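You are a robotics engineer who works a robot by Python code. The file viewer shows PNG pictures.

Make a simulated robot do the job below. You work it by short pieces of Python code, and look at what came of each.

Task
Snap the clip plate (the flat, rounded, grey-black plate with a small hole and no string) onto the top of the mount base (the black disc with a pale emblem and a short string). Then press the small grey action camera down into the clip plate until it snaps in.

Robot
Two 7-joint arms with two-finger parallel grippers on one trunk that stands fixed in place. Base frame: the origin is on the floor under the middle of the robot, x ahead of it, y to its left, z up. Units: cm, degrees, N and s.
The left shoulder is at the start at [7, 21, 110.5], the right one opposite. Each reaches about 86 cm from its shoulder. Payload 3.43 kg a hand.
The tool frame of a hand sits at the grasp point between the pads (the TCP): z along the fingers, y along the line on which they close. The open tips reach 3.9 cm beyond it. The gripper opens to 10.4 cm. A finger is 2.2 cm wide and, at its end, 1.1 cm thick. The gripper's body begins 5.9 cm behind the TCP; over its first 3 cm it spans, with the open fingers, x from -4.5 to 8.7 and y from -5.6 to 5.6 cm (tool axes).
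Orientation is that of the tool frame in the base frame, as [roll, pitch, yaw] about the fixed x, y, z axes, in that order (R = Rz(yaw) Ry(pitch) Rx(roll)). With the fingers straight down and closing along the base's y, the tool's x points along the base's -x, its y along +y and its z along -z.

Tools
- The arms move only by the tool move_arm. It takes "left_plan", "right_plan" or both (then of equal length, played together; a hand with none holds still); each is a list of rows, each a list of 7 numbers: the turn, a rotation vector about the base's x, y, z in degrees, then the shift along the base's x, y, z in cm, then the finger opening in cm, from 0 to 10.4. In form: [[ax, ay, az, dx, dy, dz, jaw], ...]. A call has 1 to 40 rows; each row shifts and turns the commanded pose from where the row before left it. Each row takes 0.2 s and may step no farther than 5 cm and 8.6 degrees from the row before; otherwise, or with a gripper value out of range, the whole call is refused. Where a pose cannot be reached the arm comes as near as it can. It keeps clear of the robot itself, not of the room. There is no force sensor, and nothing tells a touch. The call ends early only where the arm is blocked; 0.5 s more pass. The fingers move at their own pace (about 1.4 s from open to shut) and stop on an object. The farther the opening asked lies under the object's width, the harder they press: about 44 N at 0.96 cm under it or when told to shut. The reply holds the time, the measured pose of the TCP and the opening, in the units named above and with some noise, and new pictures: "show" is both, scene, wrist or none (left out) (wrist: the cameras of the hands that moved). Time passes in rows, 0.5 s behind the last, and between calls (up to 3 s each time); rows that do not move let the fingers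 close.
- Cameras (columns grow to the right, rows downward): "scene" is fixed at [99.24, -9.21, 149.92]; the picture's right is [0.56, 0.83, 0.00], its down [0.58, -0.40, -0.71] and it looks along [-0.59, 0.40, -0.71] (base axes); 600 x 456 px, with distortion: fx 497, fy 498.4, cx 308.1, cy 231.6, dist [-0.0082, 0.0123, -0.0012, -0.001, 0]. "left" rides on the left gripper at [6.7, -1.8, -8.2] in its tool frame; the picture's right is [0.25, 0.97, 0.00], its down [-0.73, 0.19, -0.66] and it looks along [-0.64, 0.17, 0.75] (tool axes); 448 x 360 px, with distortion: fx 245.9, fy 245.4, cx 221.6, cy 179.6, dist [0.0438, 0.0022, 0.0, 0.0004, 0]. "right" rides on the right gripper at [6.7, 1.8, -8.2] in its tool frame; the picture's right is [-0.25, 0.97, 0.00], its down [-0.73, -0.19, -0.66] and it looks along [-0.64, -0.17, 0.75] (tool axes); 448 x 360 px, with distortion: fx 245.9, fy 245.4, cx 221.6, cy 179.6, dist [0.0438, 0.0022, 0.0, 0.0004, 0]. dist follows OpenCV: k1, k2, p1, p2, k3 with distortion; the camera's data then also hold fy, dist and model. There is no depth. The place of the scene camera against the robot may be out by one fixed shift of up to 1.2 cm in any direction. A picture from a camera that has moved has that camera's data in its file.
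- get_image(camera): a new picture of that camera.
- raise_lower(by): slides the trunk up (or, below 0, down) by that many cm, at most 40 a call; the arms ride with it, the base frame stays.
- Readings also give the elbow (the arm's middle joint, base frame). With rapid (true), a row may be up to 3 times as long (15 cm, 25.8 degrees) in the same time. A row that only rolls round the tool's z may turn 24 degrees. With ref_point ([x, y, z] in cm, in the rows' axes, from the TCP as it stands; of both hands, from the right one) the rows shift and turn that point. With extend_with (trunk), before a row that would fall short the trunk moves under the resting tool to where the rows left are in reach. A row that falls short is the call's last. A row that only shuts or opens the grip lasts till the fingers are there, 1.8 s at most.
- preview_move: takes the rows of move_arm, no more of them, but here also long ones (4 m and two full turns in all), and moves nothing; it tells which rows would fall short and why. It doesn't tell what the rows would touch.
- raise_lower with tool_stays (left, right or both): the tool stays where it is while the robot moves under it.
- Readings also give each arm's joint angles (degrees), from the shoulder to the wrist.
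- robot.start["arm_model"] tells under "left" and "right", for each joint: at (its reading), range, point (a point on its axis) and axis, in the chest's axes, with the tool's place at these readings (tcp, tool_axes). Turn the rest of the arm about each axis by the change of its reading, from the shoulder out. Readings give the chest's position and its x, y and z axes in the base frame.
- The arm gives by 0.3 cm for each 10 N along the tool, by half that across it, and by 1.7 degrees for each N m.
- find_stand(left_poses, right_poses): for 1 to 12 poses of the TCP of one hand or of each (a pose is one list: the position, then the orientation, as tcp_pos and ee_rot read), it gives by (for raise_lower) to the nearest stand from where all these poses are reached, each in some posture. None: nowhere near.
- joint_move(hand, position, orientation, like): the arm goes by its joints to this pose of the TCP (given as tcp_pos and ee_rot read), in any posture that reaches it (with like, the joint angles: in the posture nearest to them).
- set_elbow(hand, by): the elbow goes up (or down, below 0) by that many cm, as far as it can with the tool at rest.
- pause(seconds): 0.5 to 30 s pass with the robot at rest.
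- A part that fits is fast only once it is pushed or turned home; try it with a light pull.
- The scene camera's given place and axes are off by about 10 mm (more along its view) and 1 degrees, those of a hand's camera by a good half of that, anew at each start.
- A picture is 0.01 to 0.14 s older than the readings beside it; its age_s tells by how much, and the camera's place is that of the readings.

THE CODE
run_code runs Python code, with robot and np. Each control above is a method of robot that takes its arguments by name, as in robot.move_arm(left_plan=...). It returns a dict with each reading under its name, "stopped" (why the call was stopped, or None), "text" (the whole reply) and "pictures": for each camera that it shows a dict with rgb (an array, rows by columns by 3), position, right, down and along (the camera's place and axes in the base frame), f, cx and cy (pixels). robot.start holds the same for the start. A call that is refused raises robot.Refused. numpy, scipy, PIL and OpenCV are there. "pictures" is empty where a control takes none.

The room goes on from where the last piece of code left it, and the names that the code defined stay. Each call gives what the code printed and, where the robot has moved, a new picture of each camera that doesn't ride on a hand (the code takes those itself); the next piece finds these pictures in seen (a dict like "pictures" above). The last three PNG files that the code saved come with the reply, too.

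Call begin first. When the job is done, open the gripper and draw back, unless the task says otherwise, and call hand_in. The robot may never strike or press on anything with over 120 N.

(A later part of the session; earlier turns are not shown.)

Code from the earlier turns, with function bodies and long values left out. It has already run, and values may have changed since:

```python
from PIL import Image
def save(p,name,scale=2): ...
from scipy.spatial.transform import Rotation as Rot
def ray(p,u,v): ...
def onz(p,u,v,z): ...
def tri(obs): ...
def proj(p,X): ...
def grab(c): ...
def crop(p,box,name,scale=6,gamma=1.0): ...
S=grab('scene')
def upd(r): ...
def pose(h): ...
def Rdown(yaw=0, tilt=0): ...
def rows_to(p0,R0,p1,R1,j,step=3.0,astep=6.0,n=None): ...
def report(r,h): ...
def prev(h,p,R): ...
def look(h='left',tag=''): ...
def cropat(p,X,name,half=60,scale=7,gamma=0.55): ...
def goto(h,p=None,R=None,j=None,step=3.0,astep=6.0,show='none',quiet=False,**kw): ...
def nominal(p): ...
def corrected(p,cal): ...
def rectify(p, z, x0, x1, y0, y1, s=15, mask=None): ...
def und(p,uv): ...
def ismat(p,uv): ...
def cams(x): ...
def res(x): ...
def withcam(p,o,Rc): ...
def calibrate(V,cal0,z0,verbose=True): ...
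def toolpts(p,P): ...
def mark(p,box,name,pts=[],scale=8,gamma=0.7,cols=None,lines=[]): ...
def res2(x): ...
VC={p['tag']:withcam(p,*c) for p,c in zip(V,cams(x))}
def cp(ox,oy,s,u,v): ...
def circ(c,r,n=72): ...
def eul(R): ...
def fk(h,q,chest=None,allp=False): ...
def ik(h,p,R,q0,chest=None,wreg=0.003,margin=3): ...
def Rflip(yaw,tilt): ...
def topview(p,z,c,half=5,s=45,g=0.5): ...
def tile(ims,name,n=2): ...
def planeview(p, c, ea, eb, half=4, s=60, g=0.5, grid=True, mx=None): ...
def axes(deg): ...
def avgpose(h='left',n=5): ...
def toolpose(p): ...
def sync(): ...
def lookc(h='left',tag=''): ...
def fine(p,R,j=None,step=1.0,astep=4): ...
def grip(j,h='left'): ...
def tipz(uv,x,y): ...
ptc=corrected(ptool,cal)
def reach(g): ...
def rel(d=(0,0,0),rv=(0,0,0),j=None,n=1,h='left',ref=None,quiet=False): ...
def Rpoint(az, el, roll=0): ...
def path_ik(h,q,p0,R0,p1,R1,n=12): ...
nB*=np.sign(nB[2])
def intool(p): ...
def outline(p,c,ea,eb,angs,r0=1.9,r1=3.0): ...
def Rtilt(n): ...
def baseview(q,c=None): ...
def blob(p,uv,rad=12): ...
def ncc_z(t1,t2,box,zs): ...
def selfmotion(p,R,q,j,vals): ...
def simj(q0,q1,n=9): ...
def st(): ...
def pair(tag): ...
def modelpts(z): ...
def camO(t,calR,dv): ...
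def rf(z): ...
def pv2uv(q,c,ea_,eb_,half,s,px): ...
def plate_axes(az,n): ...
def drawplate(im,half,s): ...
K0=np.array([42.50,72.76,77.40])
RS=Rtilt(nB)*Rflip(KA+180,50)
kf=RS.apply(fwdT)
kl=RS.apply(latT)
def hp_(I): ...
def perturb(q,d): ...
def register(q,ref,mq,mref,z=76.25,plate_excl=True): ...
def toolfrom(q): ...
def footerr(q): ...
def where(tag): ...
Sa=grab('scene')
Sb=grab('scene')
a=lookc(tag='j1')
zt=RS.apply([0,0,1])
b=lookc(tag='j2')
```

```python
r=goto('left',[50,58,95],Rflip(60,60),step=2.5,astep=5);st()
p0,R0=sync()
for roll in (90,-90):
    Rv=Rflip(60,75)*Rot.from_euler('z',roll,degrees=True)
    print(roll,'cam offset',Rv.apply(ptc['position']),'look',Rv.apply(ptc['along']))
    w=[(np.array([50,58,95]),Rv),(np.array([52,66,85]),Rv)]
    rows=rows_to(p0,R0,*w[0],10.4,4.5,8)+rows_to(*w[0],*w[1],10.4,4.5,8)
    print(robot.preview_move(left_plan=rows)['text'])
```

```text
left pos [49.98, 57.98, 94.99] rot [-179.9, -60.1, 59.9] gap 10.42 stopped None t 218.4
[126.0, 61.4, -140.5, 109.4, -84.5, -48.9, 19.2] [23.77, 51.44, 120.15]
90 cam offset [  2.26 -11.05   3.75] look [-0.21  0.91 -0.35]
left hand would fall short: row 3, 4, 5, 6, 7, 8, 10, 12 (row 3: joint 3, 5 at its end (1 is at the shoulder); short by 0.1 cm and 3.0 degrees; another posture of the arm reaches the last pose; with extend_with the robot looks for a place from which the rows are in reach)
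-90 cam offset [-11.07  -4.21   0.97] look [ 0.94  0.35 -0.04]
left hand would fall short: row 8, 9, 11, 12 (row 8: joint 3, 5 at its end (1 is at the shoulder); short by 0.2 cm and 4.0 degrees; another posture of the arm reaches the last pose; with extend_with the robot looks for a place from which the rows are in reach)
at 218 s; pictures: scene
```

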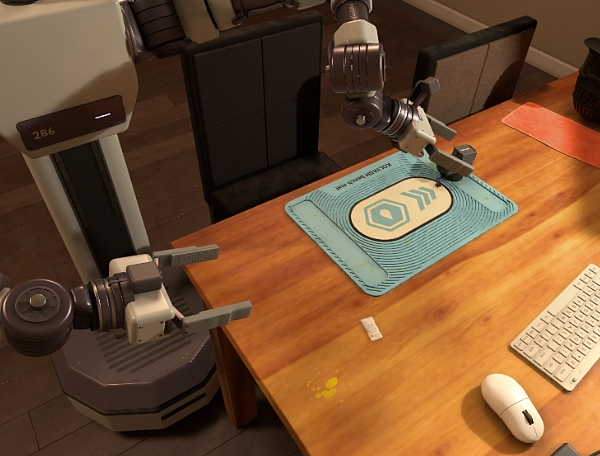

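```python
r=goto('left',[54,60,92],Rflip(50,60),step=2.5,astep=5)
r=upd(robot.set_elbow(hand='left',by=-6));st()
p0,R0=sync()
Rv=Rflip(55,72)*Rot.from_euler('z',90,degrees=True)
print('cam offset',Rv.apply(ptc['position']),'look',Rv.apply(ptc['along']))
w=[(np.array([54,62,90]),Rv),(np.array([54,68,85]),Rv)]
rows=rows_to(p0,R0,*w[0],10.4,2.5,6)+rows_to(*w[0],*w[1],10.4,2.5,6)
print(robot.preview_move(left_plan=rows)['text'])
print(np.min([ (w[1][0]+Rv.apply([x_,y_,z_]))[2] for x_ in(-4.5,8.7) for y_ in (-6.5,6.5) for z_ in (-5.9,)]+[(w[1][0]+Rv.apply([x_,y_,3.9]))[2] for x_ in(-1.1,1.1) for y_ in (-6.3,6.3)]))
```

```text
left pos [54.07, 60.01, 91.99] rot [180.0, -60.2, 50.0] gap 10.42 stopped None t 219.7
[78.6, 76.8, -82.1, 101.2, -59.4, -59.4, -32.5] [17.83, 54.76, 109.9]
cam offset [  1.41 -11.04   4.18] look [-0.14  0.91 -0.39]
every row is in reach
77.80317766927824
at 221 s; pictures: scene
```

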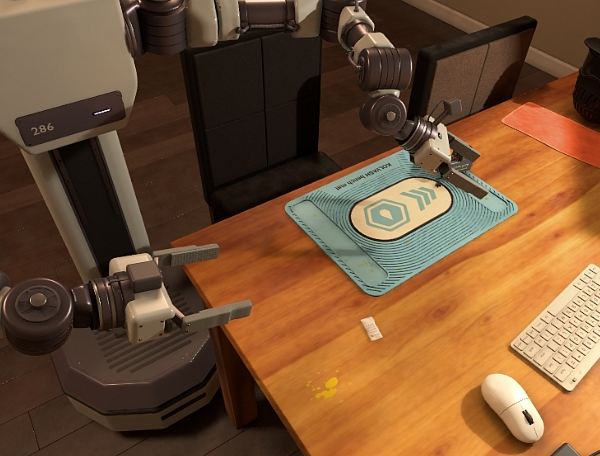

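```python
p0,R0=sync()
P1=np.array([52,56,96]);Rm=Rflip(50,50)
best=None
for sgn in (1,-1):
    rows=rows_to(p0,R0,P1,Rm,10.4,2.5,6)
    zax=Rm.apply([0,0,1]);rows+=[[*map(float,zax*sgn*20),0,0,0,10.4] for i in range(9)]
    rows+=rows_to(P1,Rdown(50,50),np.array([44,58,90]),Rdown(58,48),10.4,2.5,6)+rows_to(np.array([44,58,90]),Rdown(58,48),np.array([42,60,85]),Rdown(58,48),10.4,2,6)
    t=robot.preview_move(left_plan=rows)['text'];print(sgn,len(rows),t)
    if t.startswith('every'): best=rows
if best:
    r=upd(robot.move_arm(left_plan=best,show='none'));report(r,'left');st()
    a=lookc(tag='k1');save(a,'a.png');cropat(a,K0+[0,0,1.5],'b.png',50,10,0.5)
```

```text
1 20 left hand would fall short: row 12, 13, 14, 15, 16, 18, 19, 20 (row 12: joint 3, 7 at its end (1 is at the shoulder); short by 0.2 cm and 11.0 degrees; another posture of the arm reaches the last pose; with extend_with the robot looks for a place from which the rows are in reach)
-1 20 every row is in reach
left pos [41.91, 59.99, 85.2] rot [179.8, 47.7, -122.0] gap 10.42 stopped None t 228.3
[0.6, 31.4, 26.5, 116.5, 16.1, -91.2, 21.9] [10.0, 40.69, 81.94]
b.png origin 222 75 scale 10
at 228 s; pictures: scene, a.png, b.png
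```

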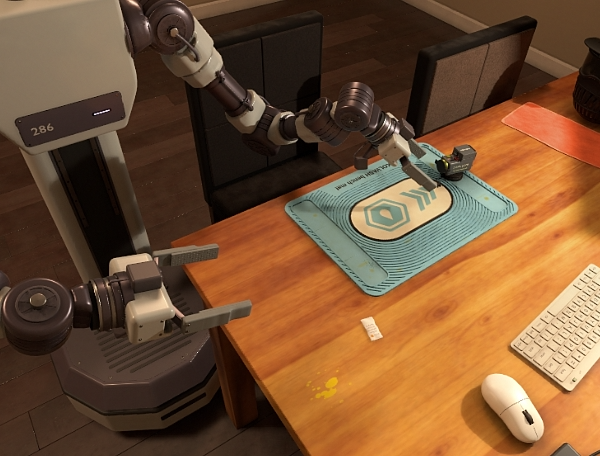

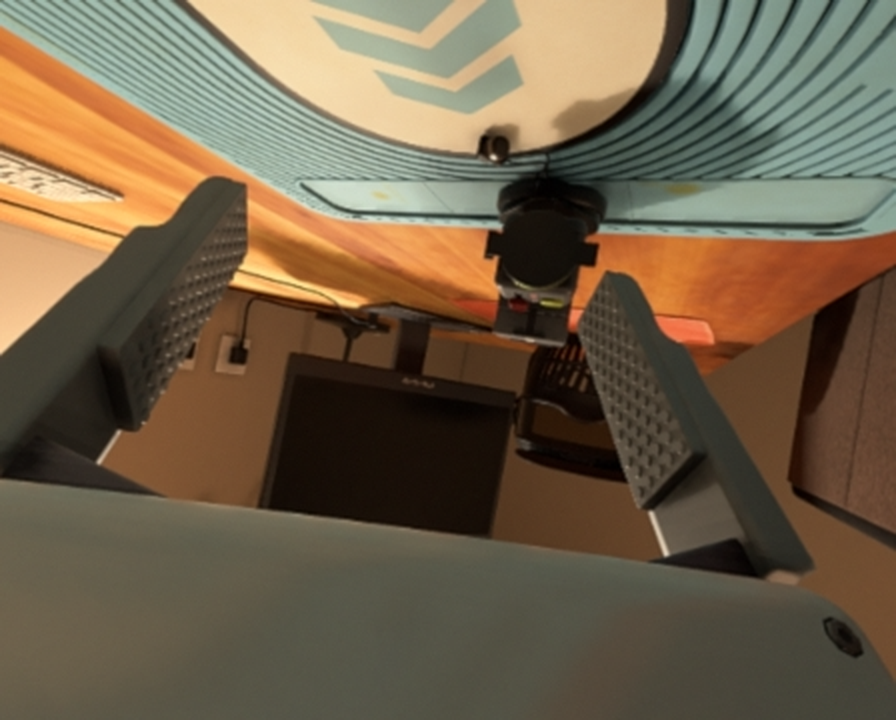

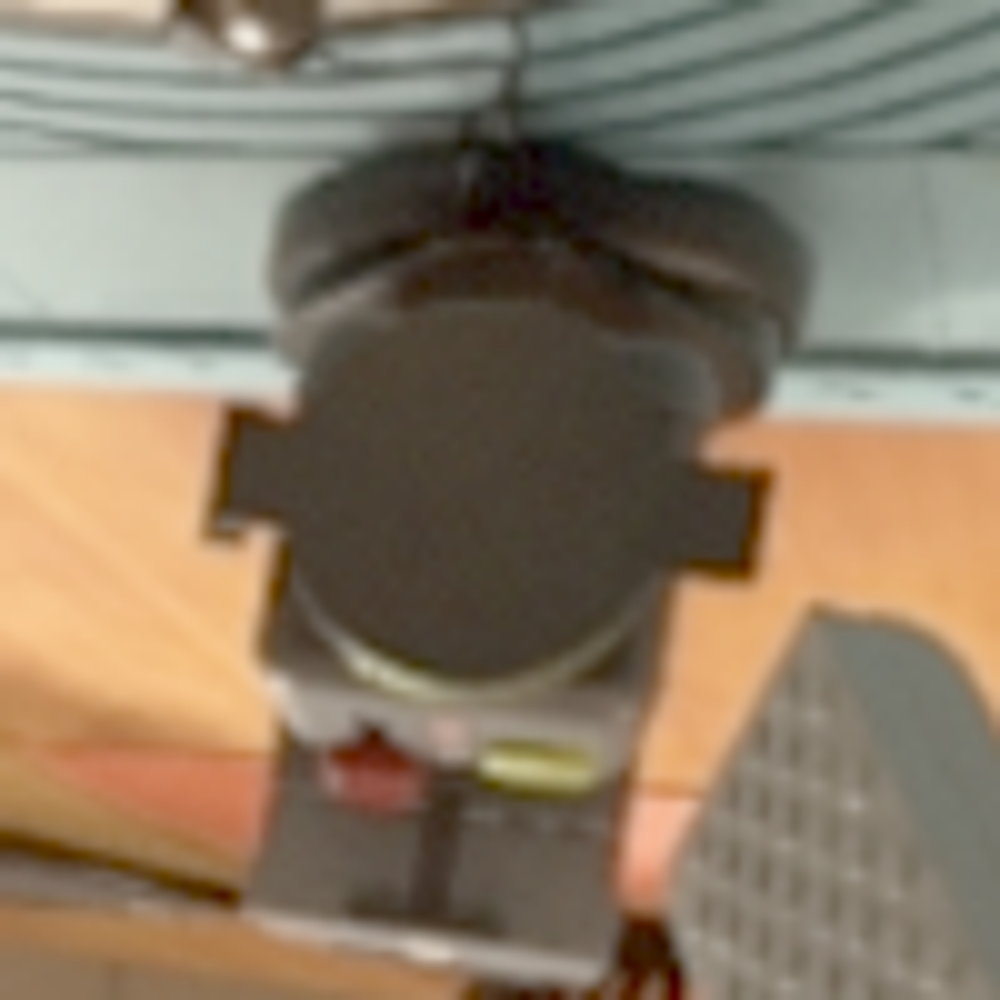

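```python
r=upd(robot.raise_lower(by=18));report(r,'left');report(r,'right');st()
r=upd(robot.pause(seconds=2))
Sf=grab('scene');a=lookc(tag='k2')
tile([np.array(Image.fromarray(q['rgb'])) for q in (S,Sf)],'a.png')
mark(Sf,(415,130,495,200),'b.png',scale=10,gamma=0.6);save(a,'c.png')
```

```text
left pos [42.05, 60.02, 103.12] rot [179.6, 47.7, -122.2] gap 10.42 stopped None t 231.1
right pos [57.91, 4.02, 115.76] rot [-179.0, 75.0, -94.0] gap 10.39 stopped None t 231.1
[0.7, 31.2, 26.9, 116.5, 14.6, -91.2, 22.9] [10.13, 40.74, 100.05]
at 233 s; pictures: scene, a.png, b.png, c.png
```

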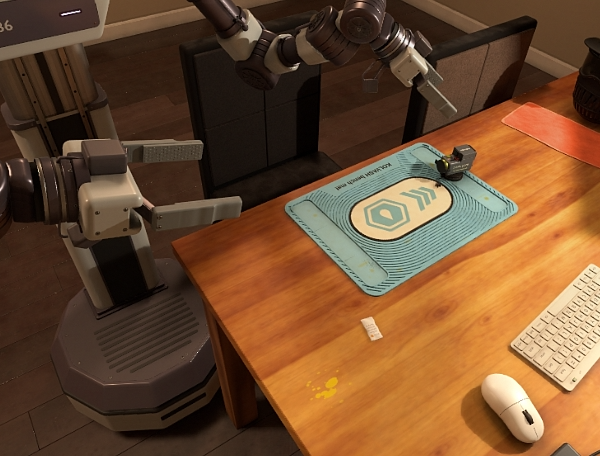

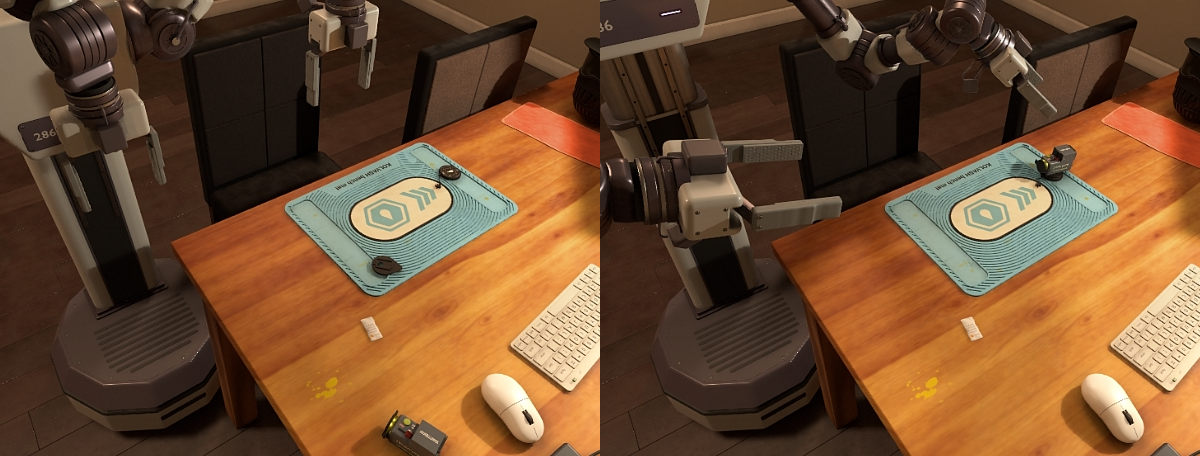

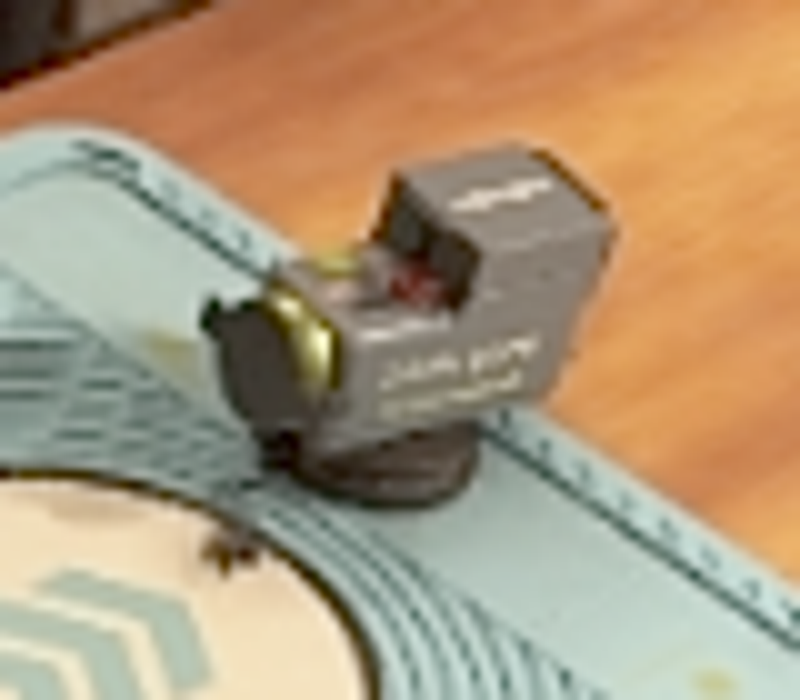

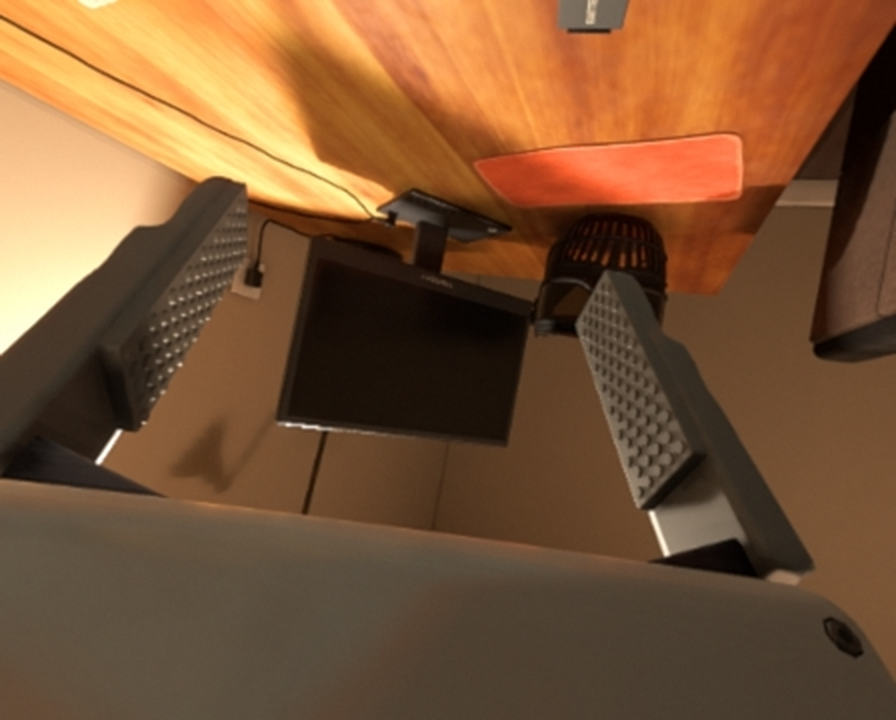

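Request:
hand_in()

```text
Handed in.
```

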